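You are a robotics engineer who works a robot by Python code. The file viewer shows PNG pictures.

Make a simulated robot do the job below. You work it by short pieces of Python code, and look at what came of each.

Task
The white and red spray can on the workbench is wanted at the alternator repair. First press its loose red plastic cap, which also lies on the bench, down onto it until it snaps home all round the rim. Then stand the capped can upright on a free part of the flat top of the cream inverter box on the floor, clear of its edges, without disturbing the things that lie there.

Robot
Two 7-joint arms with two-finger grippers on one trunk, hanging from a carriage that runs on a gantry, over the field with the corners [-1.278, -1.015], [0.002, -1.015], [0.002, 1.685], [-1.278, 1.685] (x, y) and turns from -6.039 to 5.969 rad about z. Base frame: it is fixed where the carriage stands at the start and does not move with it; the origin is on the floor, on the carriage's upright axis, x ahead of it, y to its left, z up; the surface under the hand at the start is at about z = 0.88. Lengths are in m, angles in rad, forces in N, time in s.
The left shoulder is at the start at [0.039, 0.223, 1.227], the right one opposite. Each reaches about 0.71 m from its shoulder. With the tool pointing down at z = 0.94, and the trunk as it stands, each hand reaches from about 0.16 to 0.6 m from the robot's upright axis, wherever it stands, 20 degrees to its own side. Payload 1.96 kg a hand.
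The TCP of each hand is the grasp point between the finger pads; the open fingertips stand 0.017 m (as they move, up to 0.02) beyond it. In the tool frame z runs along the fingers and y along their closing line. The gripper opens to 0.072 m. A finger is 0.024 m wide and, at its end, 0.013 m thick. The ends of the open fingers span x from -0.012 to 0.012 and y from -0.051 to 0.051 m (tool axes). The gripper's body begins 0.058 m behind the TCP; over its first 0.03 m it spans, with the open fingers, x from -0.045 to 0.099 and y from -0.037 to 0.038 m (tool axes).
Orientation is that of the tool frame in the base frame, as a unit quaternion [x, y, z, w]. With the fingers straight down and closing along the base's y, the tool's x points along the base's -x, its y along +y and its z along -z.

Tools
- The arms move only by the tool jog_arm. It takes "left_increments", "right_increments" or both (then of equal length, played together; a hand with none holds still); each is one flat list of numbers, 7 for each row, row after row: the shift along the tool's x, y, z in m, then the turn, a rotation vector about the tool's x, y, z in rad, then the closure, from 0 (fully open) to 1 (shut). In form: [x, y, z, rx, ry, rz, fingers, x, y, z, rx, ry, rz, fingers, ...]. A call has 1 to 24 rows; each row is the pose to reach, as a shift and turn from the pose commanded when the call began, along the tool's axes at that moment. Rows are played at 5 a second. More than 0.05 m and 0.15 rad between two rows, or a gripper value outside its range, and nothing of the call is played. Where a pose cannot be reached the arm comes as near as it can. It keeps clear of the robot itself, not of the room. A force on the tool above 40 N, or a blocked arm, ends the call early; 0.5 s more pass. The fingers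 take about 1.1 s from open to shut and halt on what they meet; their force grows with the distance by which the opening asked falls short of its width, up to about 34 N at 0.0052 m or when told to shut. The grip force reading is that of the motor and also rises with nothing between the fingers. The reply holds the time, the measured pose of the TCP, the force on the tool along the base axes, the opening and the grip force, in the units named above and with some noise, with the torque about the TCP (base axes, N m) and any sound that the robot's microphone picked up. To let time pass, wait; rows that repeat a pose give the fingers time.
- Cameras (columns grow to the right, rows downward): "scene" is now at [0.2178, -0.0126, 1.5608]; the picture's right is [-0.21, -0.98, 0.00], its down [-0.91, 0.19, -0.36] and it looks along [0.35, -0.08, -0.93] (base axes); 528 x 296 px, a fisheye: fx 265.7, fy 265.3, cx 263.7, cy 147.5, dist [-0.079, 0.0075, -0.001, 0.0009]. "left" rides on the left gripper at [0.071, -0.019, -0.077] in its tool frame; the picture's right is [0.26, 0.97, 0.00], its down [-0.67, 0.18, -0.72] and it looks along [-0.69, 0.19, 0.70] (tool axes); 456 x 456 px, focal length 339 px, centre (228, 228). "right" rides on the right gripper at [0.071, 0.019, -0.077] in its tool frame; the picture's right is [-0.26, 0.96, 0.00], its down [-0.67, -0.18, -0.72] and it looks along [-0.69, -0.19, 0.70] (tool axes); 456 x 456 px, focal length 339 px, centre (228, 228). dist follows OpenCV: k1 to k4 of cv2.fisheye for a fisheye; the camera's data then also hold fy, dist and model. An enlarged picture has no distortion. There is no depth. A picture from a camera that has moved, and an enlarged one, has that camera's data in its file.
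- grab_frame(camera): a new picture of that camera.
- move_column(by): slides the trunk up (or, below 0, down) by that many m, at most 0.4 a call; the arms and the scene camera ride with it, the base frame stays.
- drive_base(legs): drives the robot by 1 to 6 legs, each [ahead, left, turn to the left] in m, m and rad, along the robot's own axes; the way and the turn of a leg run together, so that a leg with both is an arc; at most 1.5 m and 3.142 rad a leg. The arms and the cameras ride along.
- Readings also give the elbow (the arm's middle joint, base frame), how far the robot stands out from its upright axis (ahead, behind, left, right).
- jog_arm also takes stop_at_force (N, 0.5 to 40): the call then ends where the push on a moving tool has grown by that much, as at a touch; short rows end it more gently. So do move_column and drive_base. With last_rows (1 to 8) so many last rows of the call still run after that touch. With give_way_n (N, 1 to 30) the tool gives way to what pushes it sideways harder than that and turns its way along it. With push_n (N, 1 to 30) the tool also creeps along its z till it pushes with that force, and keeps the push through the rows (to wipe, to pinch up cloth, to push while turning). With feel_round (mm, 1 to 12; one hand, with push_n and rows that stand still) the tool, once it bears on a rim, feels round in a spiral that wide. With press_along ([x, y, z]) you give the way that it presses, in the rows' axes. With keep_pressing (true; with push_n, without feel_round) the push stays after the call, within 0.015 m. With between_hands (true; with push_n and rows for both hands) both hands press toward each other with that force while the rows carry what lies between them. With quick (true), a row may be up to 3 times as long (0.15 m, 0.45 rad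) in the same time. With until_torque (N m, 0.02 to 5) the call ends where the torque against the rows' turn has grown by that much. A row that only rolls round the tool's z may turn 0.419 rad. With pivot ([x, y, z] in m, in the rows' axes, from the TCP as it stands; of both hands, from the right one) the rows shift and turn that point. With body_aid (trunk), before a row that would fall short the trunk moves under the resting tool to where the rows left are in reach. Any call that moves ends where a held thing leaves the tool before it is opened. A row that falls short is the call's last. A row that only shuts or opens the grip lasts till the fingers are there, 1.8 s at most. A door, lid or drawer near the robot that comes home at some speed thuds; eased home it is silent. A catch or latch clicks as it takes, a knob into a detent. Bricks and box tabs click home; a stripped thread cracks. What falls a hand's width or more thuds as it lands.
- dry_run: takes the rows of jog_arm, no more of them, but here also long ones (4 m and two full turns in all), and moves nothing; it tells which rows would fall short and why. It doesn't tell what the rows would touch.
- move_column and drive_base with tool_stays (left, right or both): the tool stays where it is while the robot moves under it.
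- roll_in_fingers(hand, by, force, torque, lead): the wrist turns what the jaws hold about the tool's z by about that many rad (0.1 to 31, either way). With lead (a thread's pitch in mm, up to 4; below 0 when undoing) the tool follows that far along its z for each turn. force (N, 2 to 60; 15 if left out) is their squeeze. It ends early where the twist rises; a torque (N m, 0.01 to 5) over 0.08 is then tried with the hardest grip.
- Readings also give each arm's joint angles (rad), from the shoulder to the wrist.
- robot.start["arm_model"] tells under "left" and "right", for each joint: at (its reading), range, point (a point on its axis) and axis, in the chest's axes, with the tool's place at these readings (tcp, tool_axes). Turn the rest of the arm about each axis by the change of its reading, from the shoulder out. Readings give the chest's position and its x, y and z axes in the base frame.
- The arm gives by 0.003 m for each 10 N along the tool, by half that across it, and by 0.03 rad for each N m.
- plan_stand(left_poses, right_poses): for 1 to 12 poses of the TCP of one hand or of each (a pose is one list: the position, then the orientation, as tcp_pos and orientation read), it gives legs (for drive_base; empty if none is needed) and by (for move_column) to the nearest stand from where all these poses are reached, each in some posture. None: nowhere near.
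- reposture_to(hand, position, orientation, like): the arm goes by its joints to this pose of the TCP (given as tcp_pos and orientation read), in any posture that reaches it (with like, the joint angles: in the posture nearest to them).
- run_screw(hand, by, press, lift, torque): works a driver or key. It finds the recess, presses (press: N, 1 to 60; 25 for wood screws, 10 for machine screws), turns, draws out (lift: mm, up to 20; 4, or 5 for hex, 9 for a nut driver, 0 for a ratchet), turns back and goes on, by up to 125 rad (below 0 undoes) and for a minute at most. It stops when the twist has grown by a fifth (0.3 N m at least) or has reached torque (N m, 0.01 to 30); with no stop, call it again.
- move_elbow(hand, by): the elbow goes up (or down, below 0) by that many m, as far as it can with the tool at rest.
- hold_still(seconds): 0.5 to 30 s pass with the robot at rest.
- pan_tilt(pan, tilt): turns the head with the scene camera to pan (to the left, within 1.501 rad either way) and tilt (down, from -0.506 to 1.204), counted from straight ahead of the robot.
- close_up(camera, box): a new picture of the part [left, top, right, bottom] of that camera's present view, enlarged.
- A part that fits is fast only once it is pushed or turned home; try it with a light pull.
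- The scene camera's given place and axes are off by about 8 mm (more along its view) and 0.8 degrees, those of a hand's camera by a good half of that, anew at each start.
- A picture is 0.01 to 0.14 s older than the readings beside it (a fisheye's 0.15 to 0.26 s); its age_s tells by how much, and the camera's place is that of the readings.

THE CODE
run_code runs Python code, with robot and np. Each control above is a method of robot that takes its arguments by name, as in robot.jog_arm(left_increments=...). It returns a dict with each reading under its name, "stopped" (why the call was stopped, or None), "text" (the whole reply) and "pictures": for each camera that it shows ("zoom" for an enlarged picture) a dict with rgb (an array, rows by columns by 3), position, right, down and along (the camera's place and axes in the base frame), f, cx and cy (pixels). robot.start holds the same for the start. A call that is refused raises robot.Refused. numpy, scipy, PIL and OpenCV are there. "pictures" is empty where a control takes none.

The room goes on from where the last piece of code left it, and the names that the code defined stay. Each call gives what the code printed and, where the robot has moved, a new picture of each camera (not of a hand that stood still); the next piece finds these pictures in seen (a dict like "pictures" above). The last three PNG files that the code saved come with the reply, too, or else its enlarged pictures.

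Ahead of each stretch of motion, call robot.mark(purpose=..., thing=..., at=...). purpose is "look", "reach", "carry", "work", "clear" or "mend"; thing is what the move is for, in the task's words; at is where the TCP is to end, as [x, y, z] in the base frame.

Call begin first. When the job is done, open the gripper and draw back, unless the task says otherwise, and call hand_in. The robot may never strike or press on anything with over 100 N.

Request:
begin()

```text
The code runs in /workdir/runs/start0.
t: 0.0
left_tcp_pos: [0.3593, 0.085, 1.2188]
left_orientation: [0.0, 1.0, 0.0, 0.0]
left_ft_force: [-0.3, -0.8, 0.4]
left_wrist_torque: [-0.02, -0.01, 0.04]
left_grip_width: 0.0717
left_finger_force: 0.0
left_joint angles: [2.862, 0.014, 0.592, 1.731, 0.415, -1.15, 0.188]
left_elbow: [0.1332, 0.2093, 1.4682]
right_tcp_pos: [0.3846, -0.3075, 1.1973]
right_orientation: [0.0, 1.0, 0.0, 0.0]
right_ft_force: [1.0, 0.7, -0.5]
right_wrist_torque: [0.01, 0.0, -0.01]
right_grip_width: 0.0721
right_finger_force: 0.1
right_joint angles: [2.803, -0.072, -0.456, 1.742, -0.452, -1.077, -0.009]
right_elbow: [0.1474, -0.2178, 1.465]
trunk travel left (down, up): [-0.55, 0.29]
robot x, y, heading: [-0.0028, 0.0018, 0.003]
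stands out: [0.43, 0.094, 0.284, 0.359]
chest position: [-0.002, -0.0003, 1.2266]
chest axes: [[1.0, 0.0, 0.0], [0.0, 1.0, 0.0], [0.0, 0.0, 1.0]]
head pan, tilt: [-0.211, 1.201]
at 0 s; pictures: scene, right, left
```

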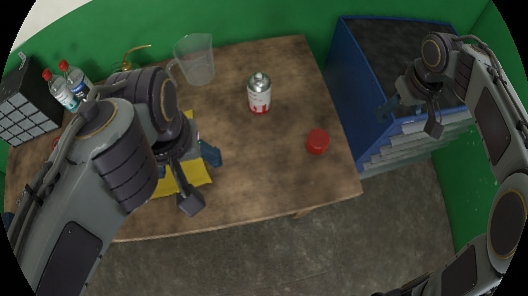

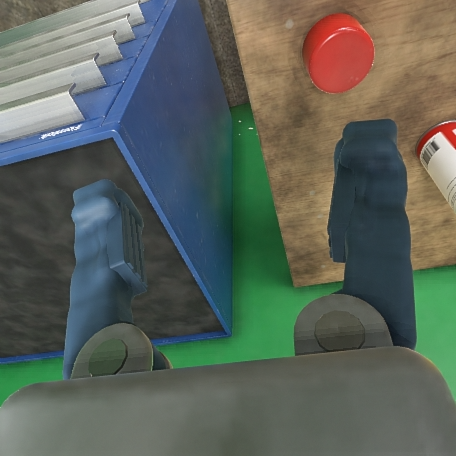

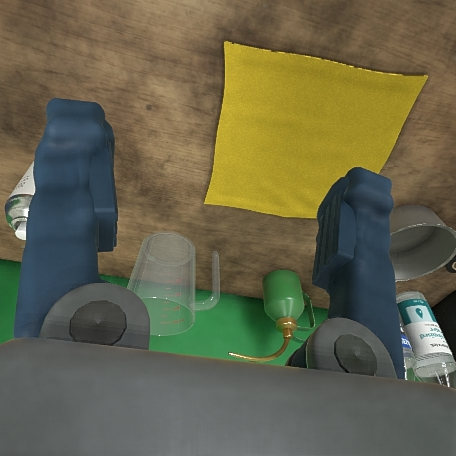

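```python
print(robot.start.keys())
for k,v in robot.start['pictures'].items():
    print(k,{a:(b if a!='rgb' else b.shape) for a,b in v.items()})
print(robot.start['arm_model'])
r=robot.close_up(camera='scene',box=[220,55,350,170])
print(r['text'])
z=r['pictures']['zoom']; print({a:(b if a!='rgb' else b.shape) for a,b in z.items()})
z0=z
r=robot.close_up(camera='right',box=[290,0,456,220])
z=r['pictures']['zoom']; print({a:(b if a!='rgb' else b.shape) for a,b in z.items()})
z1=z
```

```text
dict_keys(['stopped', 'text', 't', 'left_tcp_pos', 'left_orientation', 'left_ft_force', 'left_wrist_torque', 'left_grip_width', 'left_finger_force', 'left_joint angles', 'left_elbow', 'right_tcp_pos', 'right_orientation', 'right_ft_force', 'right_wrist_torque', 'right_grip_width', 'right_finger_force', 'right_joint angles', 'right_elbow', 'trunk travel left (down, up)', 'robot x, y, heading', 'stands out', 'chest position', 'chest axes', 'head pan, tilt', 'pictures', 'arm_model'])
scene {'position': array([ 0.2178, -0.0126,  1.5608]), 'right': array([-0.2089, -0.9779,  0.    ]), 'down': array([-0.9115,  0.1947, -0.3624]), 'along': array([ 0.3544, -0.0757, -0.932 ]), 'f': 265.7, 'cx': 263.7, 'cy': 147.5, 'fy': 265.3, 'dist': array([-0.079 ,  0.0075, -0.001 ,  0.0009]), 'model': 'fisheye', 'age_s': 0.192, 'rgb': (296, 528, 3)}
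right {'position': array([ 0.3142, -0.2889,  1.2726]), 'right': array([2.618e-01, 9.651e-01, 5.000e-04]), 'down': array([ 0.6738, -0.1832,  0.7158]), 'along': array([ 0.6909, -0.187 , -0.6983]), 'f': 339.0, 'cx': 228.0, 'cy': 228.0, 'age_s': 0.042, 'rgb': (456, 456, 3)}
left {'position': array([0.2875, 0.0659, 1.2955]), 'right': array([-0.2623,  0.965 , -0.0011]), 'down': array([0.675 , 0.1843, 0.7144]), 'along': array([ 0.6896,  0.1866, -0.6997]), 'f': 339.0, 'cx': 228.0, 'cy': 228.0, 'age_s': 0.049, 'rgb': (456, 456, 3)}
{'left': {'at': [2.86199, 0.01326, 0.59114, 1.73172, 0.41504, -1.1507, 0.1878], 'range': [[-1.15192, 2.96706], [-0.40143, 2.56563], [-2.56563, 2.56563], [0.03491, 2.51327], [-1.46608, 1.46608], [-2.00713, 2.00713], [-3.00197, 3.00197]], 'point': [[0.04, 0.1579, 0.0], [0.04, 0.2227, 0.0], [0.0616, 0.2237, 0.0752], [0.1341, 0.2107, 0.2443], [0.2973, 0.0959, 0.1935], [0.3596, 0.0841, 0.1652], [0.3596, 0.0841, 0.1102]], 'axis': [[0.0, -1.0, 0.0], [-0.9612, 0.0, 0.276], [-0.2759, -0.0133, -0.9611], [0.5326, 0.8302, -0.1644], [0.4006, -0.0762, 0.9131], [-0.1868, -0.9824, 0.0], [-0.0001, 0.0, 1.0]], 'slides': [False, False, False, False, False, False, False], 'tcp': [0.3596, 0.0841, -0.0078], 'tool_axes': [[-1.0, 0.0001, -0.0001], [0.0001, 1.0, 0.0], [0.0001, 0.0, -1.0]]}, 'right': {'at': [2.80213, -0.07156, -0.45536, 1.74184, -0.45221, -1.07739, -0.00873], 'range': [[-1.15192, 2.96706], [-0.40143, 2.56563], [-2.56563, 2.56563], [0.03491, 2.51327], [-1.46608, 1.46608], [-2.00713, 2.00713], [-3.00197, 3.00197]], 'point': [[0.04, -0.1579, 0.0], [0.04, -0.2227, 0.0], [0.066, -0.2171, 0.0736], [0.1503, -0.2162, 0.2376], [0.3243, -0.307, 0.1753], [0.3854, -0.3076, 0.1424], [0.3854, -0.3076, 0.0874]], 'axis': [[0.0, -1.0, 0.0], [0.9429, 0.0, -0.333], [0.3321, 0.0715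, 0.9405], [0.3933, 0.8958, -0.2069], [-0.4733, 0.0043, -0.8809], [-0.0093, -1.0, 0.0001], [0.0004, -0.0001, -1.0]], 'slides': [False, False, False, False, False, False, False], 'tcp': [0.3855, -0.3076, -0.0306], 'tool_axes': [[-1.0, 0.0006, -0.0004], [0.0006, 1.0, -0.0001], [0.0004, -0.0001, -1.0]]}}
3.71 times; it has an f, cx and cy of its own
{'position': array([ 0.2178, -0.0126,  1.5608]), 'right': array([-0.2089, -0.9779,  0.    ]), 'down': array([-0.9115,  0.1947, -0.3624]), 'along': array([ 0.3544, -0.0757, -0.932 ]), 'f': 986.8, 'cx': 173.2, 'cy': 410.2, 'age_s': 0.192, 'rgb': (528, 528, 3)}
{'position': array([ 0.3142, -0.2889,  1.2726]), 'right': array([2.618e-01, 9.651e-01, 5.000e-04]), 'down': array([ 0.6738, -0.1832,  0.7158]), 'along': array([ 0.6909, -0.187 , -0.6983]), 'f': 702.6, 'cx': -16.6, 'cy': 472.6, 'age_s': 0.042, 'rgb': (456, 456, 3)}
at 0 s; pictures: 002_zoom.png, 003_zoom.png
```

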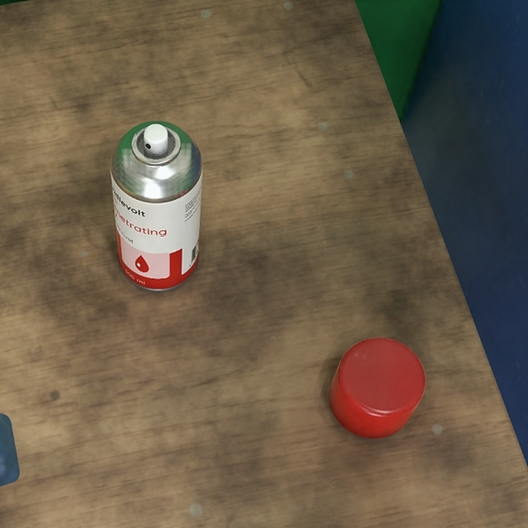

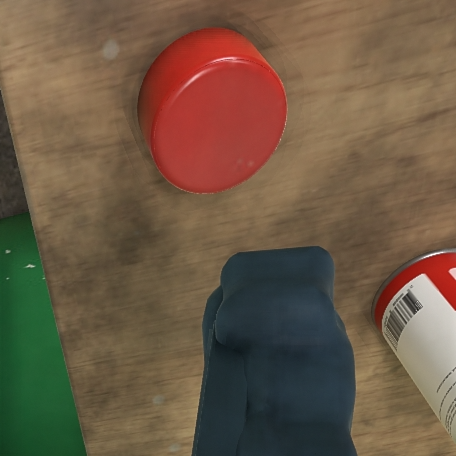

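```python
import cv2
from PIL import Image, ImageDraw
from scipy.spatial.transform import Rotation as Rot
np.set_printoptions(precision=4,suppress=True)
def ray(p,u,v):
    if p.get('model')=='fisheye':
        K=np.array([[p['f'],0,p['cx']],[0,p['fy'],p['cy']],[0,0,1]])
        x,y=cv2.fisheye.undistortPoints(np.array([[[u,v]]],float),K,np.array(p['dist'],float))[0,0]
    else:
        x=(u-p['cx'])/p['f']; y=(v-p['cy'])/p.get('fy',p['f'])
    d=x*p['right']+y*p['down']+p['along']
    return np.array(p['position']),d/np.linalg.norm(d)
def onz(p,u,v,z):
    o,d=ray(p,u,v); return o+d*(z-o[2])/d[2]
def proj(p,P):
    P=np.atleast_2d(P)-p['position']
    c=np.stack([P@p['right'],P@p['down'],P@p['along']],1)
    if p.get('model')=='fisheye':
        K=np.array([[p['f'],0,p['cx']],[0,p['fy'],p['cy']],[0,0,1]])
        return cv2.fisheye.projectPoints(c[None].copy(),np.zeros(3),np.zeros(3),K,np.array(p['dist'],float))[0][0]
    return np.stack([p['cx']+p['f']*c[:,0]/c[:,2],p['cy']+p.get('fy',p['f'])*c[:,1]/c[:,2]],1)
def tri(*rs):
    A=np.zeros((3,3));b=np.zeros(3)
    for o,d in rs:
        M=np.eye(3)-np.outer(d,d);A+=M;b+=M@o
    P=np.linalg.solve(A,b)
    return P,[np.linalg.norm((np.eye(3)-np.outer(d,d))@(P-o)) for o,d in rs]
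print(tri(ray(z0,380,377),ray(z1,219,126)))
P0=robot.start['pictures']
print(tri(ray(z0,156,131),ray(P0['left'],21,234)))
zs={}
zs['can']=robot.close_up(camera='scene',box=[235,68,285,118])['pictures']['zoom']
zs['cap']=robot.close_up(camera='scene',box=[295,118,343,166])['pictures']['zoom']
zs['lcan']=robot.close_up(camera='left',box=[0,150,100,250])['pictures']['zoom']
for k,z in zs.items(): print(k,z['f'],z['cx'],z['cy'])
```

```text
(array([ 0.4591, -0.213 ,  0.9215]), [np.float64(0.003850114201449462), np.float64(0.003850114201449378)])
(array([ 0.605 , -0.0828,  1.0413]), [np.float64(0.0015825326956549943), np.float64(0.0015825326956549037)])
can 1969.7 293.1 682.6
cap 1969.7 -159.6 306.7
lcan 1545.6 1039.7 355.7
at 0 s; pictures: 004_zoom.png, 005_zoom.png, 006_zoom.png
```

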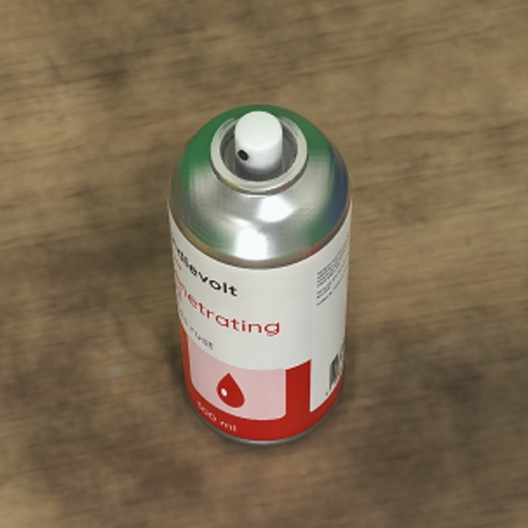

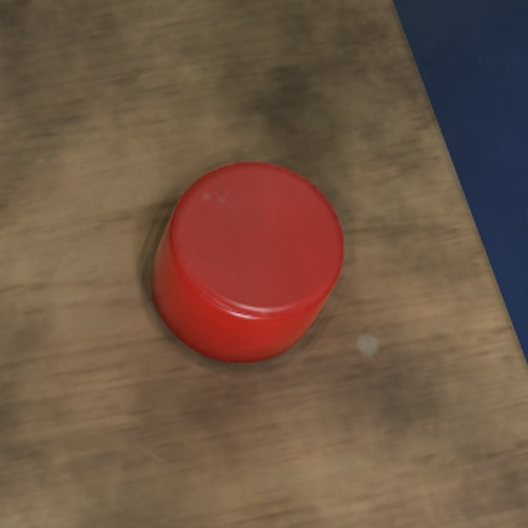

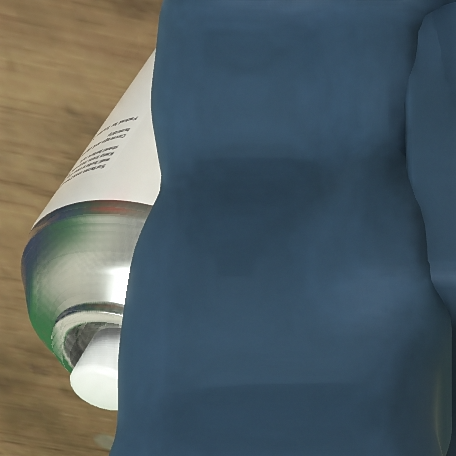

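```python
robot.mark(purpose="look",thing="cream inverter box",at=list(robot.start['left_tcp_pos']))
r=robot.pan_tilt(pan=1.5,tilt=0.75)
print(r['text'])
```

```text
t: 2.1
left_tcp_pos: [0.3593, 0.085, 1.2188]
left_orientation: [0.0, 1.0, 0.0, 0.0]
left_ft_force: [0.4, -0.2, -0.2]
left_wrist_torque: [-0.01, 0.03, 0.04]
left_grip_width: 0.0717
left_finger_force: 0.1
left_joint angles: [2.862, 0.014, 0.592, 1.731, 0.415, -1.15, 0.188]
left_elbow: [0.1332, 0.2093, 1.4682]
right_tcp_pos: [0.3846, -0.3075, 1.1973]
right_orientation: [0.0, 1.0, 0.0, 0.0]
right_ft_force: [0.1, -0.1, -0.4]
right_wrist_torque: [-0.01, -0.01, 0.02]
right_grip_width: 0.0721
right_finger_force: 0.1
right_joint angles: [2.803, -0.072, -0.456, 1.742, -0.452, -1.077, -0.009]
right_elbow: [0.1474, -0.2178, 1.465]
trunk travel left (down, up): [-0.55, 0.29]
robot x, y, heading: [-0.0028, 0.0018, 0.003]
stands out: [0.43, 0.094, 0.284, 0.359]
chest position: [-0.002, -0.0003, 1.2266]
chest axes: [[1.0, 0.0, 0.0], [0.0, 1.0, 0.0], [0.0, 0.0, 1.0]]
head pan, tilt: [1.499, 0.75]
at 2 s; pictures: scene
```

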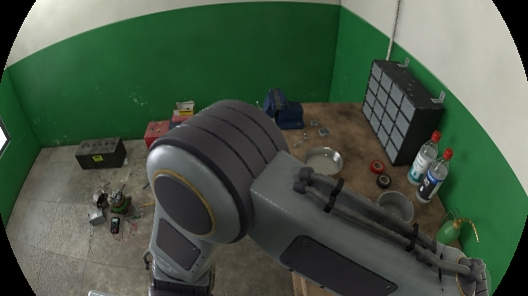

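```python
s1=seen['scene']; print({a:b for a,b in s1.items() if a!='rgb'})
za=robot.close_up(camera='scene',box=[30,150,180,296])['pictures']['zoom']
zb=robot.close_up(camera='scene',box=[60,80,220,200])['pictures']['zoom']
for uv in [(118,205),(100,294),(100,155)]:
    print(uv,onz(s1,*uv,0),onz(s1,*uv,0.3))
```

```text
{'position': array([0.1654, 0.0918, 1.5954]), 'right': array([ 0.9974, -0.0717,  0.    ]), 'down': array([-0.0488, -0.6798, -0.7318]), 'along': array([ 0.0524,  0.7299, -0.6815]), 'f': 265.7, 'cx': 263.7, 'cy': 147.5, 'fy': 265.3, 'dist': array([-0.079 ,  0.0075, -0.001 ,  0.0009]), 'model': 'fisheye', 'age_s': 0.192}
(118, 205) [-0.9441  1.1995  0.    ] [-0.7355  0.9912  0.3   ]
(100, 294) [-0.9407  0.4046 -0.    ] [-0.7327  0.3458  0.3   ]
(100, 155) [-1.383   1.8081  0.    ] [-1.0918  1.4854  0.3   ]
at 2 s; pictures: 009_zoom.png, 010_zoom.png
```

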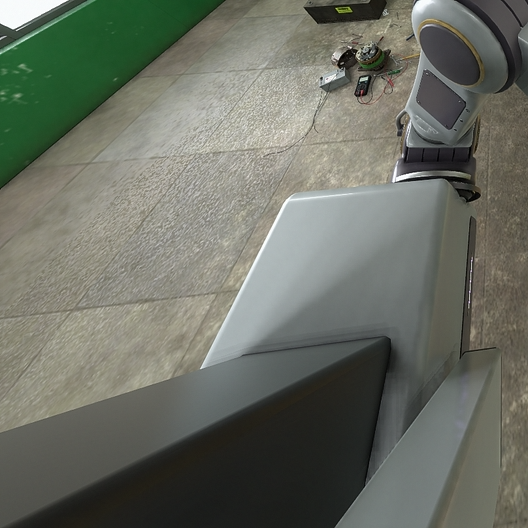

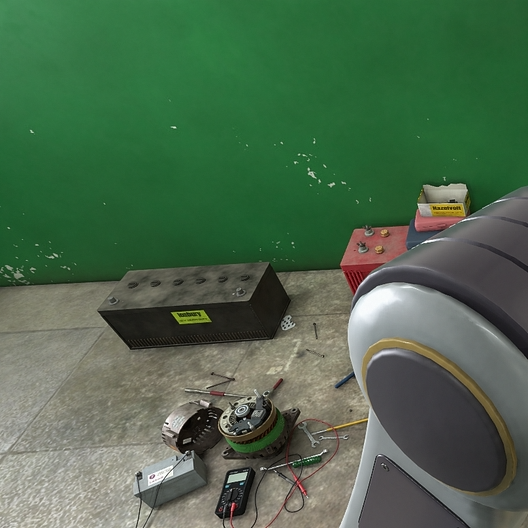

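```python
from scipy.optimize import least_squares
from scipy.spatial import ConvexHull
def redmask(rgb):
    a=rgb.astype(float); 
    return ((a[...,0]-a[...,1])/(a[...,0]+a[...,1]+10))
def contour_at(p,seed,th=0.33):
    m=(cv2.GaussianBlur(redmask(p['rgb']),(0,0),0.8)>th).astype(np.uint8)
    m=cv2.morphologyEx(m,cv2.MORPH_CLOSE,np.ones((7,7),np.uint8))
    n,l=cv2.connectedComponents(m); mm=(l==l[int(seed[1]),int(seed[0])]).astype(np.uint8)
    c=max(cv2.findContours(mm,cv2.RETR_EXTERNAL,cv2.CHAIN_APPROX_NONE)[0],key=len)[:,0].astype(float)
    return c
TH=np.linspace(0,2*np.pi,120,endpoint=False)
def circ(x,y,z,r): return np.stack([x+r*np.cos(TH),y+r*np.sin(TH),z+0*TH],1)
def hull_dist(p,pts3,c):
    uv=proj(p,pts3); h=ConvexHull(uv); 
    return (c@h.equations[:,:2].T+h.equations[:,2]).max(1)
def capmodel(x,y,zb,h,r,rt=None,f=0.003):
    rt=r if rt is None else rt
    return np.vstack([circ(x,y,zb,r),circ(x,y,zb+h-f,rt),circ(x,y,zb+h-0.3*f,rt-0.3*f),circ(x,y,zb+h,rt-f)])
c1=contour_at(z1,(215,120)); c2=contour_at(zs['cap'],(255,240))
for name,p,c in (('right',z1,c1),('scene',zs['cap'],c2)):
    f=lambda q: hull_dist(p,capmodel(q[0],q[1],0.88,q[2],q[3],q[4]),c)+0.5
    s=least_squares(f,[0.459,-0.213,0.04,0.03,0.029],x_scale=0.001,loss='soft_l1')
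    print(name,s.x,np.std(s.fun))
# can from scene zoom
p=zs['can']
for z in (0.88,):
    print('bottom near',onz(p,262,446,z))
for z in (1.0,1.005,1.01,1.02):
    a,b,c=onz(p,168,195,z),onz(p,352,195,z),onz(p,261,267,z)
    print(z,a,b,np.linalg.norm(a-b),(a+b)/2,c)
# FK
AM=robot.start['arm_model']
def fk(hand,q):
    m=AM[hand]; R=np.eye(3); t=np.zeros(3); pts=[]
    for i in range(7):
        ax=np.array(m['axis'][i]); ax/=np.linalg.norm(ax); pt=np.array(m['point'][i])
        pts.append(R@pt+t)
        Ri=Rot.from_rotvec(ax*(q[i]-m['at'][i])).as_matrix()
        t=R@(pt-Ri@pt)+t; R=R@Ri
    return R@np.array(m['tcp'])+t, R@np.array(m['tool_axes']).T, np.array(pts)
def ik(hand,pos,Rm,stand,q0=None):
    x,y,h,z=stand; Rc=Rot.from_euler('z',h).as_matrix()
    pc=Rc.T@(np.array(pos)-[x,y,z]); Rt=Rc.T@Rm
    m=AM[hand]; lo,hi=np.array(m['range']).T
    q0=np.array(m['at']) if q0 is None else np.array(q0)
    def f(q):
        a,b,_=fk(hand,q); return np.r_[(a-pc)*100,Rot.from_matrix(b@Rt.T).as_rotvec()*20,0.02*(q-q0)]
    s=least_squares(f,np.clip(q0,lo+0.021,hi-0.021),bounds=(lo+0.02,hi-0.02))
    return s.x,np.linalg.norm(s.fun[:3])/100,np.linalg.norm(s.fun[3:6])/20
RD=Rot.from_quat([0,1,0,0]).as_matrix()
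def Rz(a): return Rot.from_euler('z',a).as_matrix()
print(ik('right',[0.459,-0.213,0.9],RD,(0,0,0,1.2266)))
for h in (0.3,0.4,0.5,0.6,0.7):
    for z in (1.0,1.11):
        print(h,z,ik('right',[0.605,-0.083,z],Rz(h)@RD,(0,0,h,1.2266)))
```

```text
right [ 0.4631 -0.2139  0.0455  0.0308  0.0312] 1.483107028823289
scene [ 0.4538 -0.2128  0.0464  0.0301  0.0307] 1.088540333476815
bottom near [ 0.5758 -0.0767  0.88  ]
1.0 [ 0.6128 -0.0537  1.    ] [ 0.5998 -0.1146  1.    ] 0.06219415138783446 [ 0.6063 -0.0842  1.    ] [ 0.5784 -0.0787  1.    ]
1.005 [ 0.6093 -0.0534  1.005 ] [ 0.5964 -0.1137  1.005 ] 0.061639638625817415 [ 0.6029 -0.0835  1.005 ] [ 0.5752 -0.0781  1.005 ]
1.01 [ 0.6058 -0.053   1.01  ] [ 0.593  -0.1127  1.01  ] 0.061085125863800334 [ 0.5994 -0.0829  1.01  ] [ 0.572  -0.0775  1.01  ]
1.02 [ 0.5987 -0.0523  1.02  ] [ 0.5862 -0.1109  1.02  ] 0.05997610033976621 [ 0.5925 -0.0816  1.02  ] [ 0.5655 -0.0763  1.02  ]
(array([ 1.9148, -0.1424, -0.2012,  1.3748, -0.2757, -0.5295,  0.2073]), np.float64(2.030129469581434e-07), np.float64(2.851127945640511e-07))
0.3 1.0 (array([ 1.8396,  0.0585, -0.1212,  0.727 , -0.2263, -1.1031,  0.114 ]), np.float64(9.220018077908225e-07), np.float64(4.013508554653715e-06))
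0.3 1.11 (array([ 2.0525,  0.0671, -0.0932,  0.7256, -0.2099, -1.3211,  0.1009]), np.float64(9.246505631247512e-07), np.float64(4.318716203533494e-06))
0.4 1.0 (array([ 1.958 ,  0.1254, -0.2407,  0.9679, -0.3143, -0.97  ,  0.0548]), np.float64(4.977216039172137e-07), np.float64(2.031290264883053e-06))
0.4 1.11 (array([ 2.1835,  0.1319, -0.2277,  0.9653, -0.3113, -1.2001,  0.0529]), np.float64(5.008692491247131e-07), np.float64(2.3661299007674734e-06))
0.5 1.0 (array([ 2.0449,  0.1865, -0.3562,  1.1474, -0.3657, -0.869 , -0.0439]), np.float64(3.2050402674395114e-07), np.float64(1.1121631348497454e-06))
0.5 1.11 (array([ 2.2831,  0.18  , -0.3695,  1.1429, -0.3777, -1.1094, -0.0349]), np.float64(3.168774150026284e-07), np.float64(1.4452320410923488e-06))
0.6 1.0 (array([ 2.1165,  0.2485, -0.4696,  1.2928, -0.3972, -0.7878, -0.1656]), np.float64(2.2194134836833602e-07), np.float64(5.690287638510032e-07))
0.6 1.11 (array([ 2.3658,  0.2201, -0.5129,  1.2872, -0.4206, -1.0371, -0.1494]), np.float64(2.077523838957033e-07), np.float64(8.61115423929948e-07))
0.7 1.0 (array([ 2.1802,  0.3144, -0.5844,  1.413 , -0.4177, -0.7213, -0.3016]), np.float64(1.671297432182097e-07), np.float64(3.7377052372802507e-07))
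0.7 1.11 (array([ 2.4375,  0.2577, -0.6573,  1.4069, -0.4482, -0.9793, -0.2821]), np.float64(1.418717849747443e-07), np.float64(5.107725789832152e-07))
at 2 s; pictures: none, as the robot has not moved
```

```python
LAST=[r]
def pose(hand,r=None):
    r=r or LAST[0]
    return np.array(r[hand+'_tcp_pos'],float),Rot.from_quat(r[hand+'_orientation']).as_matrix()
def rows_for(p0,R0,poses,grips):
    out=[]
    for (p,R),g in zip(poses,grips):
        out+=list(R0.T@(np.array(p)-p0))+list(Rot.from_matrix(R0.T@R).as_rotvec())+[float(g)]
    return [float(round(v,5)) for v in out]
def ease(n):
    t=np.arange(1,n+1)/n; return 0.5-0.5*np.cos(np.pi*t)
def bez(P,s):
    P=[np.array(p,float) for p in P]
    while len(P)>1: P=[a+(b-a)*s for a,b in zip(P[:-1],P[1:])]
    return P[0]
def path(p0,R0,p1,R1,n,via=()):
    rv=Rot.from_matrix(R0.T@R1).as_rotvec()
    return [(bez([p0,*via,p1],s),R0@Rot.from_rotvec(rv*s).as_matrix()) for s in ease(n)]
def brief(r,hands=('right',)):
    LAST[0]=r
    print('t',r.get('t'),'stopped',r['stopped'])
    for h in hands:
        print(h,r[h+'_tcp_pos'],r[h+'_orientation'],'F',r[h+'_ft_force'],'T',r[h+'_wrist_torque'],'w',r[h+'_grip_width'],'ff',r[h+'_finger_force'])
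def go(hand,p1,R1,n,g,via=(),start=None,**kw):
    p0,R0=start or pose(hand)
    ps=path(p0,R0,np.array(p1,float),R1,n,via)
    gs=[g]*n if np.isscalar(g) else g
    r=robot.jog_arm(**{hand+'_increments':rows_for(p0,R0,ps,gs)},**kw)
    LAST[0]=r
    return r
robot.mark(purpose="reach",thing="red plastic cap",at=[0.459,-0.213,0.912])
r=go('right',[0.459,-0.213,0.972],RD,11,0.0,via=[[0.459,-0.213,1.07]])
print(r['text'])
```

```text
t: 4.8
left_tcp_pos: [0.3593, 0.085, 1.2188]
left_orientation: [0.0, 1.0, 0.0, 0.0]
left_ft_force: [0.1, 0.8, -0.4]
left_wrist_torque: [-0.02, -0.02, -0.03]
left_grip_width: 0.0717
left_finger_force: 0.0
left_joint angles: [2.862, 0.014, 0.592, 1.731, 0.415, -1.15, 0.188]
left_elbow: [0.1332, 0.2093, 1.4682]
right_tcp_pos: [0.4597, -0.2139, 0.9694]
right_orientation: [0.0, 1.0, 0.0, 0.0]
right_ft_force: [0.1, -0.6, -0.1]
right_wrist_torque: [-0.02, -0.02, 0.02]
right_grip_width: 0.0721
right_finger_force: 0.1
right_joint angles: [2.129, -0.143, -0.182, 1.489, -0.286, -0.632, 0.195]
right_elbow: [0.2767, -0.1893, 1.3393]
right joints allow a turn about the tool's z of: [3.665, -3.491]
trunk travel left (down, up): [-0.55, 0.29]
robot x, y, heading: [-0.0028, 0.0018, 0.003]
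stands out: [0.506, 0.094, 0.284, 0.28]
chest position: [-0.002, -0.0003, 1.2266]
chest axes: [[1.0, 0.0, 0.0], [0.0, 1.0, 0.0], [0.0, 0.0, 1.0]]
head pan, tilt: [1.499, 0.75]
at 5 s; pictures: scene, right
```

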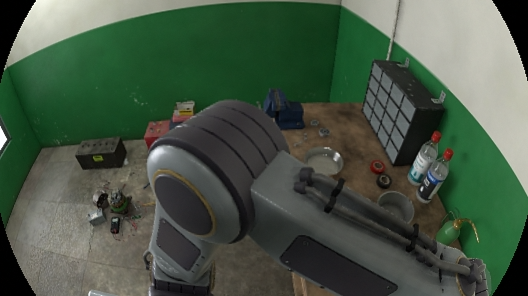

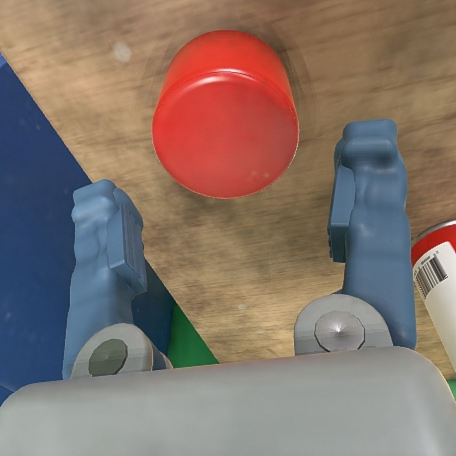

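```python
V1=seen['right']; R1read=LAST[0]
print({a:b for a,b in V1.items() if a!='rgb'})
z2=robot.close_up(camera='right',box=[125,15,325,215])['pictures']['zoom']
zf=robot.close_up(camera='right',box=[60,160,170,310])['pictures']['zoom']
zg=robot.close_up(camera='right',box=[300,110,430,280])['pictures']['zoom']
c3=contour_at(z2,(228,228),0.30)
def f(q):
    M=capmodel(q[0],q[1],q[5],q[2],q[3],q[4])
    return np.r_[hull_dist(z1,M,c1)+0.5,hull_dist(z2,M,c3)+0.5]
s=least_squares(f,[0.459,-0.213,0.045,0.03,0.03,0.88],x_scale=0.001,loss='soft_l1'); print(s.x,np.std(s.fun))
f2=lambda q: hull_dist(z2,capmodel(q[0],q[1],0.88,q[2],q[3],q[4]),c3)+0.5
s2=least_squares(f2,[0.459,-0.213,0.04,0.03,0.029],x_scale=0.001,loss='soft_l1'); print(s2.x,np.std(s2.fun))
p,R=pose('right')
for sy in (-1,1):
    for yy in (0.036,0.049):
        pts=[p+R@np.array([x,sy*yy,0.017]) for x in (-0.012,0.012)]
        print(sy,yy,proj(V1,pts).ravel(),proj(zf if sy<0 else zg,pts).ravel())
```

```text
{'position': array([ 0.3883, -0.192 ,  1.0472]), 'right': array([ 0.2629,  0.9648, -0.001 ]), 'down': array([ 0.6746, -0.1831,  0.7151]), 'along': array([ 0.6897, -0.1886, -0.699 ]), 'f': 339.0, 'cx': 228.0, 'cy': 228.0, 'age_s': 0.036}
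[ 0.4631 -0.2137  0.0437  0.0316  0.0313  0.878 ] 1.7436270986600435
[ 0.4623 -0.2134  0.0432  0.0313  0.0309] 0.7753610134586529
-1 0.036 [142.8354 225.6637 112.801  178.8837] [312.6399 199.5988 221.3495  57.4096]
-1 0.049 [113.358  231.5886  79.8884 186.5728] [223.0424 217.6078 121.3107  80.7808]
1 0.036 [327.7025 188.5058 323.0302 129.7696] [127.9026 210.5762 115.3715  53.0454]
1 0.049 [365.5901 180.8904 366.9468 119.5097] [229.5175 190.1518 233.1562  25.5283]
at 5 s; pictures: 013_zoom.png, 014_zoom.png, 015_zoom.png
```

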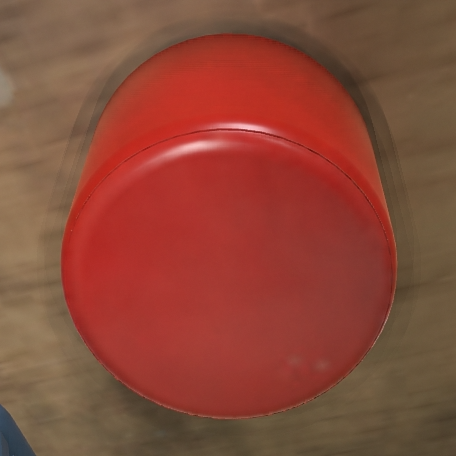

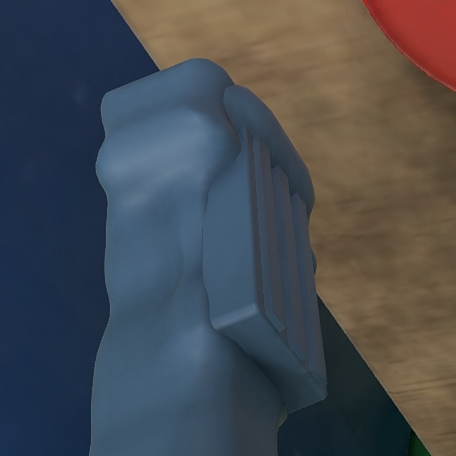

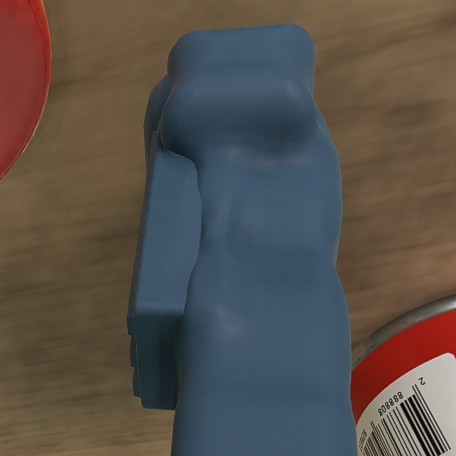

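```python
def intool(pic,r,hand='right'):
    p,R=pose(hand,r); q=dict(pic)
    q['position']=R.T@(pic['position']-p)
    for k in ('right','down','along'): q[k]=R.T@pic[k]
    return q
tf,tg=intool(zf,R1read),intool(zg,R1read)
print(tf['position'],tf['right'],tf['down'],tf['along'])
def ony(p,u,v,y):
    o,d=ray(p,u,v); return o+d*(y-o[1])/d[1]
def onx(p,u,v,x):
    o,d=ray(p,u,v); return o+d*(x-o[0])/d[0]
for uv in [(260,310),(326,392),(247,135),(305,200)]: print('L',ony(tf,*uv,-0.0365))
for uv in [(135,305),(142,405),(160,145)]: print('R',ony(tg,*uv,0.0365))
for xx in (0.008,0.010,0.012):
    print(xx,onx(tf,260,310,xx),onx(tg,135,305,xx),onx(tf,326,392,-xx),onx(tg,142,405,-xx))
a=Image.fromarray(zf['rgb']).crop((180,100,360,440)).resize((540,1020),Image.LANCZOS)
b=Image.fromarray(zg['rgb']).crop((90,100,270,440)).resize((540,1020),Image.LANCZOS)
im=Image.new('RGB',(1080,1020)); im.paste(a,(0,0)); im.paste(b,(540,0))
im=Image.fromarray(np.clip(np.array(im).astype(float)*1.7,0,255).astype(np.uint8)); im.save('pads.png')
```

```text
[ 0.0714  0.0219 -0.0778] [-0.2629  0.9648  0.001 ] [-0.6746 -0.1831 -0.7151] [-0.6897 -0.1886  0.699 ]
L [-0.008  -0.0365 -0.0044]
L [-0.0254 -0.0365 -0.004 ]
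L [ 0.0032 -0.0365  0.0133]
L [-0.0111 -0.0365  0.0162]
R [-0.0343  0.0365  0.0207]
R [-0.061   0.0365  0.0218]
R [ 0.0135  0.0365 -0.0034]
0.008 [ 0.008  -0.0247 -0.0192] [ 0.008   0.0307 -0.0188] [-0.008  -0.026  -0.0173] [-0.008   0.0307 -0.018 ]
0.01 [ 0.01   -0.0233 -0.021 ] [ 0.01    0.0304 -0.0206] [-0.01   -0.0272 -0.0158] [-0.01    0.0309 -0.0165]
0.012 [ 0.012  -0.0218 -0.0229] [ 0.012   0.0301 -0.0225] [-0.012  -0.0284 -0.0143] [-0.012   0.0311 -0.015 ]
at 5 s; pictures: pads.png
```

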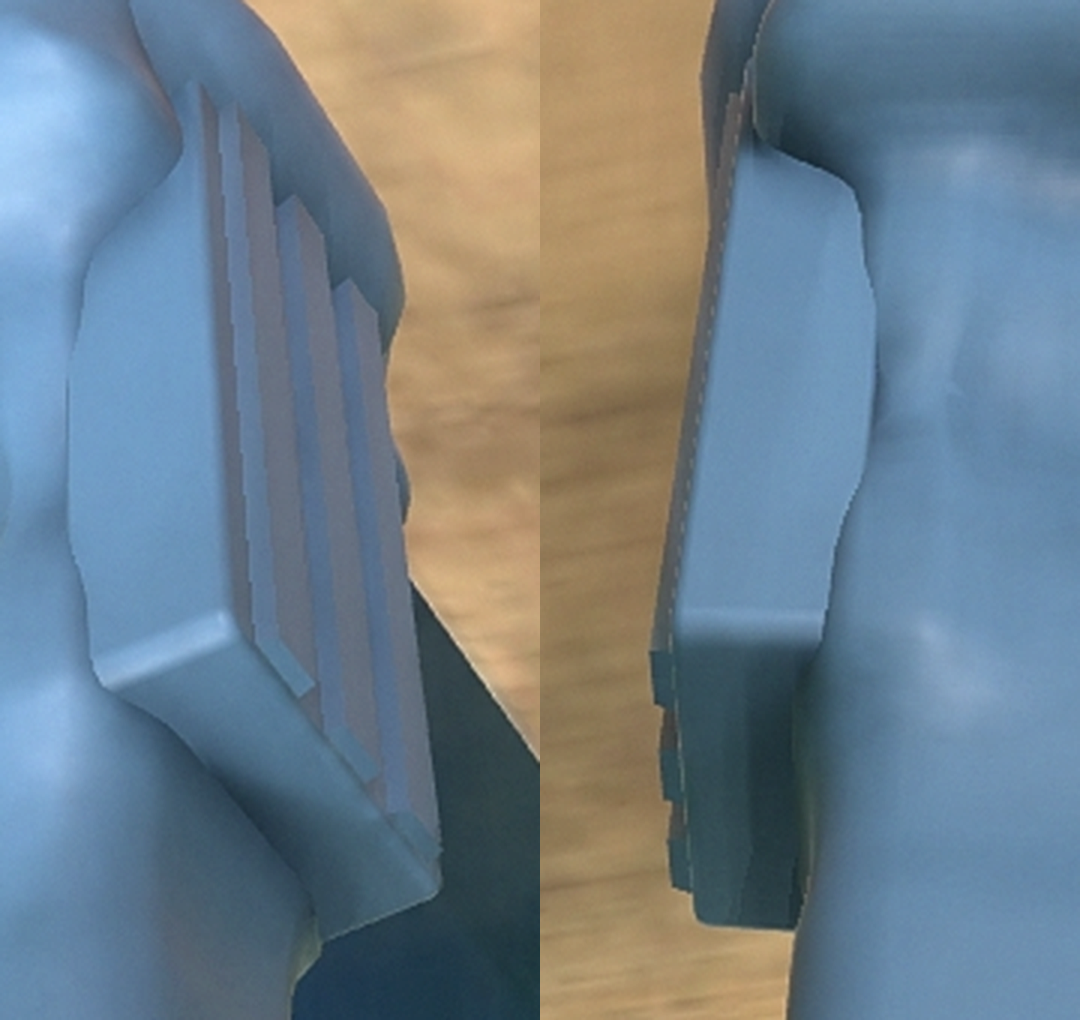

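```python
rl=robot.close_up(camera='left',box=[30,90,200,270]); zl1=rl['pictures']['zoom']
zl2=robot.close_up(camera='left',box=[285,155,425,305])['pictures']['zoom']
def enh(p,g=1.8,s=2): 
    return Image.fromarray(np.clip(p['rgb'].astype(float)*g,0,255).astype(np.uint8)).resize((p['rgb'].shape[1]*s,p['rgb'].shape[0]*s),Image.LANCZOS)
enh(zl1).save('l1.png'); enh(zl2).save('l2.png')
tv=intool(V1,R1read)
for xx in (0.012,0.016,0.02):
    print(xx,onx(tv,107,355,xx),onx(tv,340,332,xx))
tl=intool(P0['left'],robot.start,'left'); print(tl['position'])
for xx in (0.012,0.016,0.02):
    print(xx,onx(tl,99,323,xx),onx(tl,355,353,xx))
print(intool(P0['right'],robot.start)['position'])
```

```text
0.012 [ 0.012  -0.0202 -0.0476] [ 0.012   0.0264 -0.0488]
0.016 [ 0.016  -0.0174 -0.0497] [ 0.016   0.0261 -0.0508]
0.02 [ 0.02   -0.0145 -0.0517] [ 0.02    0.0258 -0.0527]
[ 0.0718 -0.0191 -0.0767]
0.012 [ 0.012  -0.027  -0.0462] [ 0.012   0.0247 -0.0456]
0.016 [ 0.016  -0.0265 -0.0482] [ 0.016   0.0218 -0.0477]
0.02 [ 0.02   -0.0259 -0.0503] [ 0.02    0.0189 -0.0498]
[ 0.0704  0.0186 -0.0753]
at 5 s; pictures: l1.png, l2.png
```

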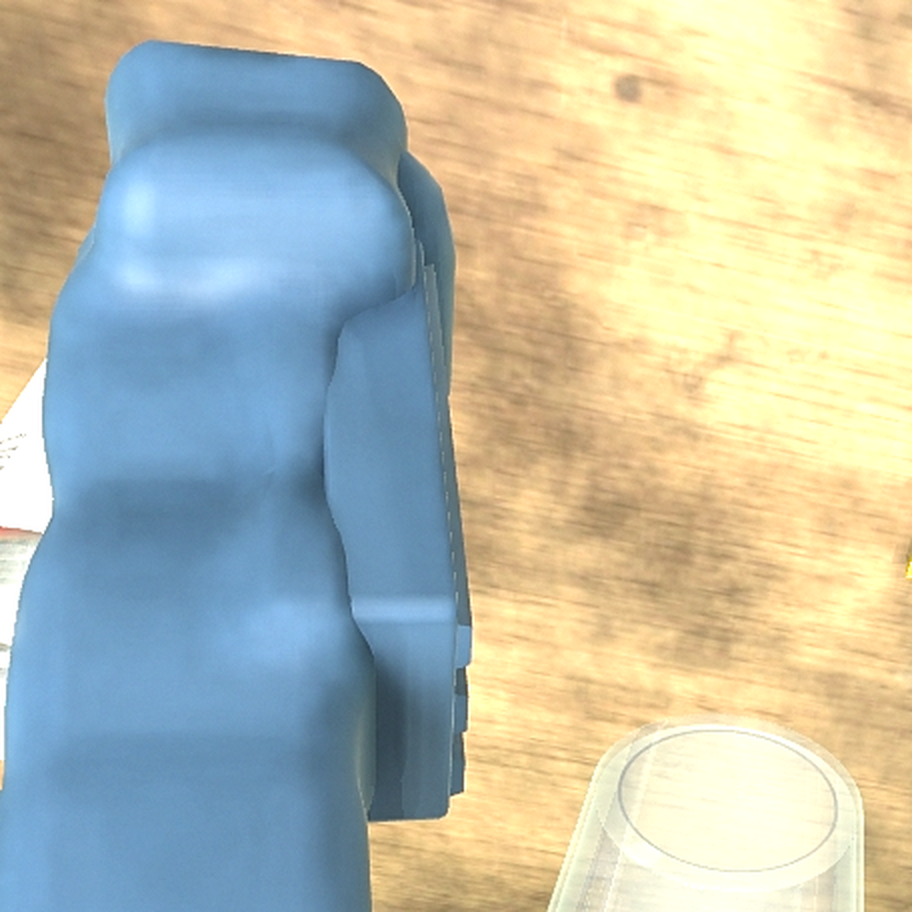

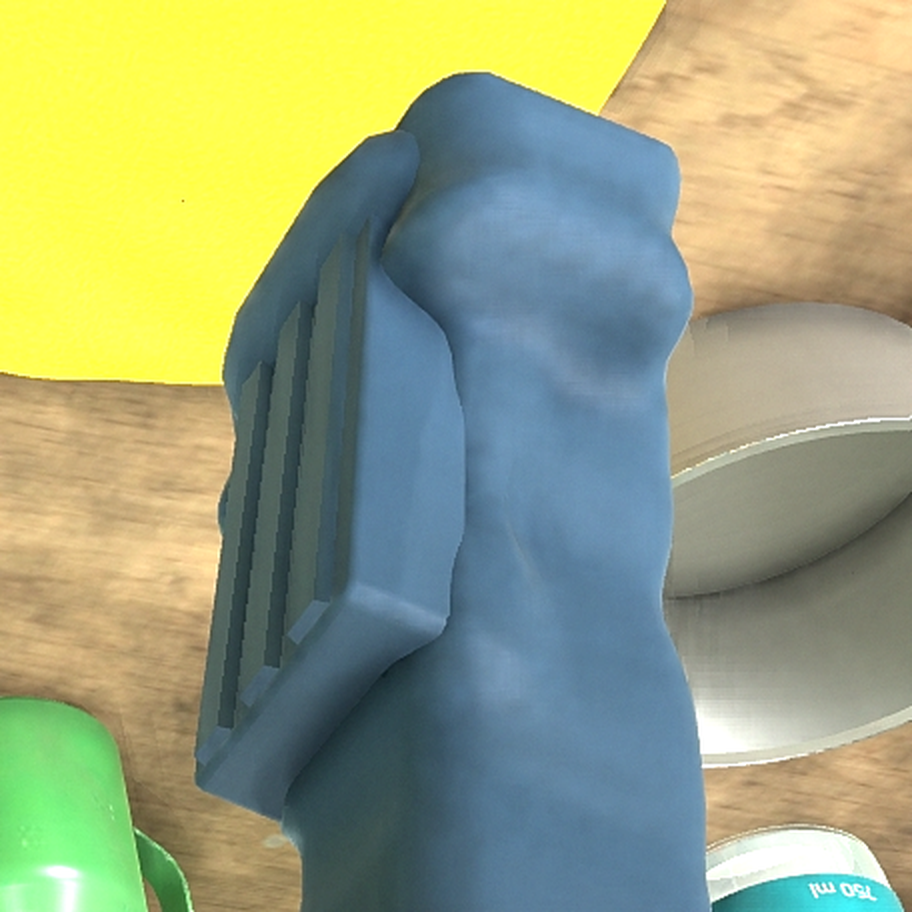

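```python
tl1,tl2=intool(zl1,robot.start,'left'),intool(zl2,robot.start,'left')
for t in (tl1,tl2): t['position']=np.array([0.071,-0.019,-0.077])
for t in (tf,tg): t['position']=np.array([0.071,0.019,-0.077])
def adj(p,e):
    q=dict(p); R=Rot.from_rotvec(e[3:6]).as_matrix(); q['position']=p['position']+e[:3]
    for k in ('right','down','along'): q[k]=R@p[k]
    return q
# obs: (cam, pic, side, feature, uv)
def pz(u,v,side): return ((180+u/3,100+v/3) if side<0 else (90+(u-540)/3,100+v/3))
obs=[(0,tf,-1,'rn',pz(228,618,-1)),(0,tf,-1,'rf',pz(440,885,-1)),(0,tg,1,'rn',pz(678,618,1)),(0,tg,1,'rf',pz(697,915,1)),
     (0,tf,-1,'fn',pz(197,85,-1)),(0,tg,1,'fn',pz(750,65,1)),
     (1,tl1,-1,'rn',(453/2,606/2)),(1,tl1,-1,'rf',(448/2,815/2)),(1,tl2,1,'rn',(350/2,588/2)),(1,tl2,1,'rf',(196/2,780/2)),
     (1,tl1,-1,'fn',(420/2,245/2)),(1,tl2,1,'fn',(372/2,222/2))]
def f(q):
    x0,y0,z0_,y1,z1_=q[:5]; E=[q[5:11],q[11:17]]; res=[]
    for c,p,s,ft,uv in obs:
        P={'rn':[x0,s*y0,z0_],'rf':[-x0,s*y0,z0_],'fn':[x0,s*y1,z1_]}[ft]
        res+=list((proj(adj(p,E[c]),P)[0]-uv)/2.0)
    for e in E: res+=list(e[:3]/0.003)+list(e[3:]/0.006)
    return np.array(res)
s=least_squares(f,np.r_[0.008,0.028,-0.018,0.035,0.006,np.zeros(12)],x_scale=0.001)
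print(s.x[:5],s.x[5:11],s.x[11:]); print(s.fun)
C=np.linalg.inv(s.jac.T@s.jac); print(np.sqrt(np.diag(C)))
ER=s.x[5:11]
x0,y0,zz0,y1,zz1=s.x[:5]; print('angle',np.degrees(np.arctan2(y1-y0,zz1-zz0)))
```

```text
[ 0.0078  0.0292 -0.0164  0.0376  0.0116] [ 0.0031  0.0012 -0.0012  0.0043  0.0012 -0.0013] [-0.0035  0.0014  0.0012 -0.001  -0.0021  0.    ]
[ 0.498  -0.0353 -0.2147  0.1574 -0.143   0.0294  0.5164 -0.1893 -0.5059
  0.0201 -0.2377 -0.0181  0.5582 -0.0283 -0.4875 -0.3447 -0.2882 -0.258
  0.2428  0.6908  0.0125  0.3285 -0.062  -0.3275  1.0386  0.4057 -0.4143
  0.7171  0.1981 -0.2124 -1.1516  0.4797  0.4143 -0.1607 -0.3527  0.0072]
[0.0002 0.0009 0.0028 0.0011 0.0034 0.0022 0.0008 0.0021 0.0037 0.0053
 0.0039 0.002  0.0007 0.0021 0.0037 0.0052 0.0038]
angle 16.571672044199595
at 5 s; pictures: none, as the robot has not moved
```

```python
NOM={'position':np.array([0.071,0.019,-0.077])}
T0=intool(V1,R1read)
ax=np.stack([T0['right'],T0['down'],T0['along']],1); U,_,Vt=np.linalg.svd(ax); ax=U@Vt
ax2=np.stack([intool(P0['right'],robot.start)[k] for k in ('right','down','along')],1); print(ax,ax2)
axm=(ax+ax2)/2; U,_,Vt=np.linalg.svd(axm); axm=U@Vt
NOM.update(right=axm[:,0],down=axm[:,1],along=axm[:,2])
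def hcam(pic,r,e=None,hand='right'):
    e=ER if e is None else e
    p,R=pose(hand,r); q=dict(pic); n=adj(NOM,e)
    q['position']=p+R@n['position']
    for k in ('right','down','along'): q[k]=R@n[k]
    return q
def f(q):
    M=capmodel(q[0],q[1],q[5],q[2],q[3],q[4])
    return np.r_[hull_dist(hcam(z1,robot.start),M,c1)+0.5,hull_dist(hcam(z2,R1read),M,c3)+0.5]
s=least_squares(f,[0.459,-0.213,0.045,0.03,0.03,0.88],x_scale=0.001,loss='soft_l1'); print(s.x,np.std(s.fun))
for zb in (0.877,0.88,0.883):
    f2=lambda q: hull_dist(hcam(z2,R1read),capmodel(q[0],q[1],zb,q[2],q[3],q[3],q[4]),c3)+0.5
    s2=least_squares(f2,[0.459,-0.213,0.04,0.03,0.003],x_scale=0.001,loss='soft_l1'); print(zb,s2.x,np.std(s2.fun))
print(fk('right',R1read['right_joint angles'])[0]+R1read['chest position'])
```

```text
[[-0.2629 -0.6746 -0.6898]
 [ 0.9648 -0.1831 -0.1886]
 [ 0.001  -0.7151  0.699 ]] [[-0.2618 -0.6738 -0.6909]
 [ 0.9651 -0.1832 -0.187 ]
 [-0.0005 -0.7158  0.6983]]
[ 0.4571 -0.2148  0.042   0.0303  0.03    0.8858] 1.9456207723349874
0.877 [ 0.4606 -0.2158  0.0449  0.0315  0.0034] 0.7952793182108538
0.88 [ 0.4592 -0.2154  0.0442  0.0309  0.0033] 0.7952792875501952
0.883 [ 0.4579 -0.215   0.0434  0.0304  0.0032] 0.7952793032622364
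[ 0.4581 -0.2126  0.9697]
at 5 s; pictures: none, as the robot has not moved
```

```python
r=go('right',[0.459,-0.2148,0.9135],RD,6,0.0,stop_at_force=5)
brief(r)
Vopen=robot.grab_frame(camera='right')['pictures']['right']; Ropen=r
if not r['stopped']:
    r=robot.jog_arm(right_increments=[0,0,0,0,0,0,0.8])
    print(r['text']); LAST[0]=r
```

```text
t 8.0 stopped stopped in row 6 (right hand): the force on the tool changed by as much as was asked; the commanded pose now lies on the row's line, as far along as the tool got
right [0.4584, -0.2139, 0.9176] [0.0, 1.0, 0.0, 0.0] F [0.3, -0.5, -0.2] T [-0.01, 0.0, -0.03] w 0.0721 ff 0.7
at 8 s; pictures: scene, right
```

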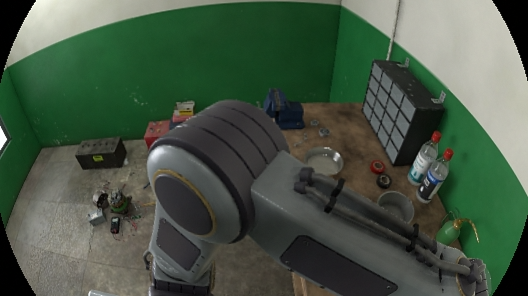

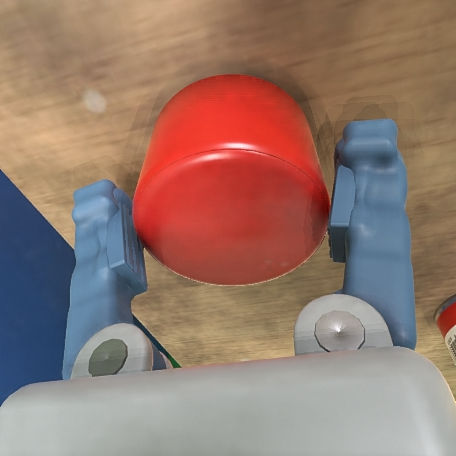

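```python
z3=robot.close_up(camera='right',box=[100,55,360,315])['pictures']['zoom']
c4=contour_at(z3,(228,228),0.30)
for zb in (0.877,0.88,0.883):
    f2=lambda q: hull_dist(hcam(z3,Ropen),capmodel(q[0],q[1],zb,q[2],q[3],q[3],q[4]),c4)+0.5
    s2=least_squares(f2,[0.459,-0.213,0.04,0.03,0.003],x_scale=0.001,loss='soft_l1'); print(zb,s2.x,np.std(s2.fun))
def f(q):
    M=capmodel(q[0],q[1],q[4],q[2],q[3],q[3],q[5])
    return np.r_[hull_dist(hcam(z3,Ropen),M,c4)+0.5,hull_dist(hcam(z2,R1read),M,c3)+0.5]
s=least_squares(f,[0.459,-0.213,0.045,0.03,0.88,0.003],x_scale=0.001,loss='soft_l1'); print(s.x,np.std(s.fun))
print(Ropen['text'])
```

```text
0.877 [ 0.4591 -0.2133  0.0453  0.0314  0.0048] 1.294373494002304
0.88 [ 0.4572 -0.2128  0.0441  0.0306  0.0047] 1.2943735011756352
0.883 [ 0.4553 -0.2123  0.043   0.0298  0.0046] 1.2943735239617886
[ 0.4645 -0.2161  0.0499  0.033   0.8671  0.005 ] 4.401865634119793
t: 8.0
left_tcp_pos: [0.3593, 0.085, 1.2188]
left_orientation: [0.0, 1.0, 0.0, 0.0]
left_ft_force: [-0.3, -0.3, -0.6]
left_wrist_torque: [0.01, -0.02, -0.01]
left_grip_width: 0.0717
left_finger_force: 0.1
left_joint angles: [2.862, 0.014, 0.592, 1.731, 0.415, -1.15, 0.188]
left_elbow: [0.1332, 0.2093, 1.4682]
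right_tcp_pos: [0.4584, -0.2139, 0.9176]
right_orientation: [0.0, 1.0, 0.0, 0.0]
right_ft_force: [0.3, -0.5, -0.2]
right_wrist_torque: [-0.01, 0.0, -0.03]
right_grip_width: 0.0721
right_finger_force: 0.7
right_joint angles: [1.972, -0.131, -0.182, 1.408, -0.257, -0.555, 0.187]
right_elbow: [0.2885, -0.1923, 1.3033]
right joints allow a turn about the tool's z of: [3.84, -3.665]
trunk travel left (down, up): [-0.55, 0.29]
robot x, y, heading: [-0.0028, 0.0018, 0.003]
stands out: [0.505, 0.094, 0.284, 0.28]
chest position: [-0.002, -0.0003, 1.2265]
chest axes: [[1.0, 0.0, 0.0], [0.0, 1.0, 0.0], [0.0, 0.0, 1.0]]
head pan, tilt: [1.499, 0.75]
stopped in row 6 (right hand): the force on the tool changed by as much as was asked; the commanded pose now lies on the row's line, as far along as the tool got
at 8 s; pictures: 021_zoom.png
```

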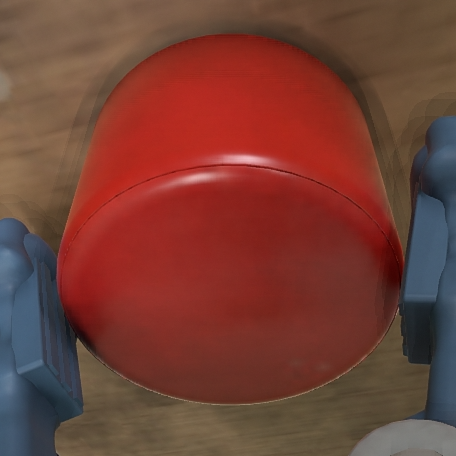

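```python
r=robot.jog_arm(right_increments=[0,0,0,0,0,0,0.6]); brief(r)
Vg=robot.grab_frame(camera='right')['pictures']['right']; Rg=r
```

```text
t 8.7 stopped None
right [0.4584, -0.2139, 0.9175] [0.0, 1.0, 0.0, 0.0] F [0.7, 0.0, -0.3] T [-0.02, 0.02, -0.05] w 0.0718 ff 27.9
at 9 s; pictures: scene
```

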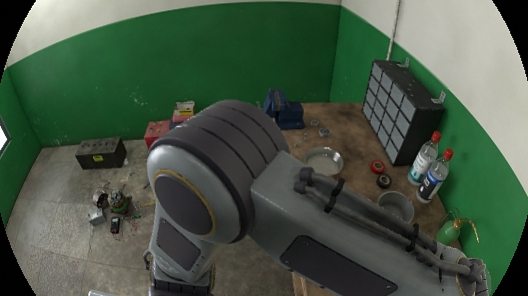

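```python
robot.mark(purpose="carry",thing="red plastic cap",at=[0.604,-0.083,1.06])
G=0.6
r=go('right',[0.522,-0.258,1.115],RD,10,G,via=[[0.4584,-0.2139,1.02]]); brief(r)
Vl=r['pictures']['right']; Rl=r
if not r['stopped'] and r['right_grip_width']>0.06:
    r=robot.drive_base(legs=[[0,0,0.34]]); print(r['text']); LAST[0]=r
Image.fromarray(np.hstack([Vg['rgb'],Vl['rgb']])).save('a.png')
```

```text
t 11.2 stopped None
right [0.5222, -0.2593, 1.1156] [0.0, 1.0, 0.0, 0.0] F [0.5, -0.3, -0.8] T [0.01, 0.02, 0.01] w 0.0718 ff 28.3
Traceback (most recent call last):
  File "code15", line 5, in <module>
    Vl=r['pictures']['right']; Rl=r
       ~~~~~~~~~~~~~^^^^^^^^^
KeyError: 'right'
at 11 s; pictures: scene, right
```

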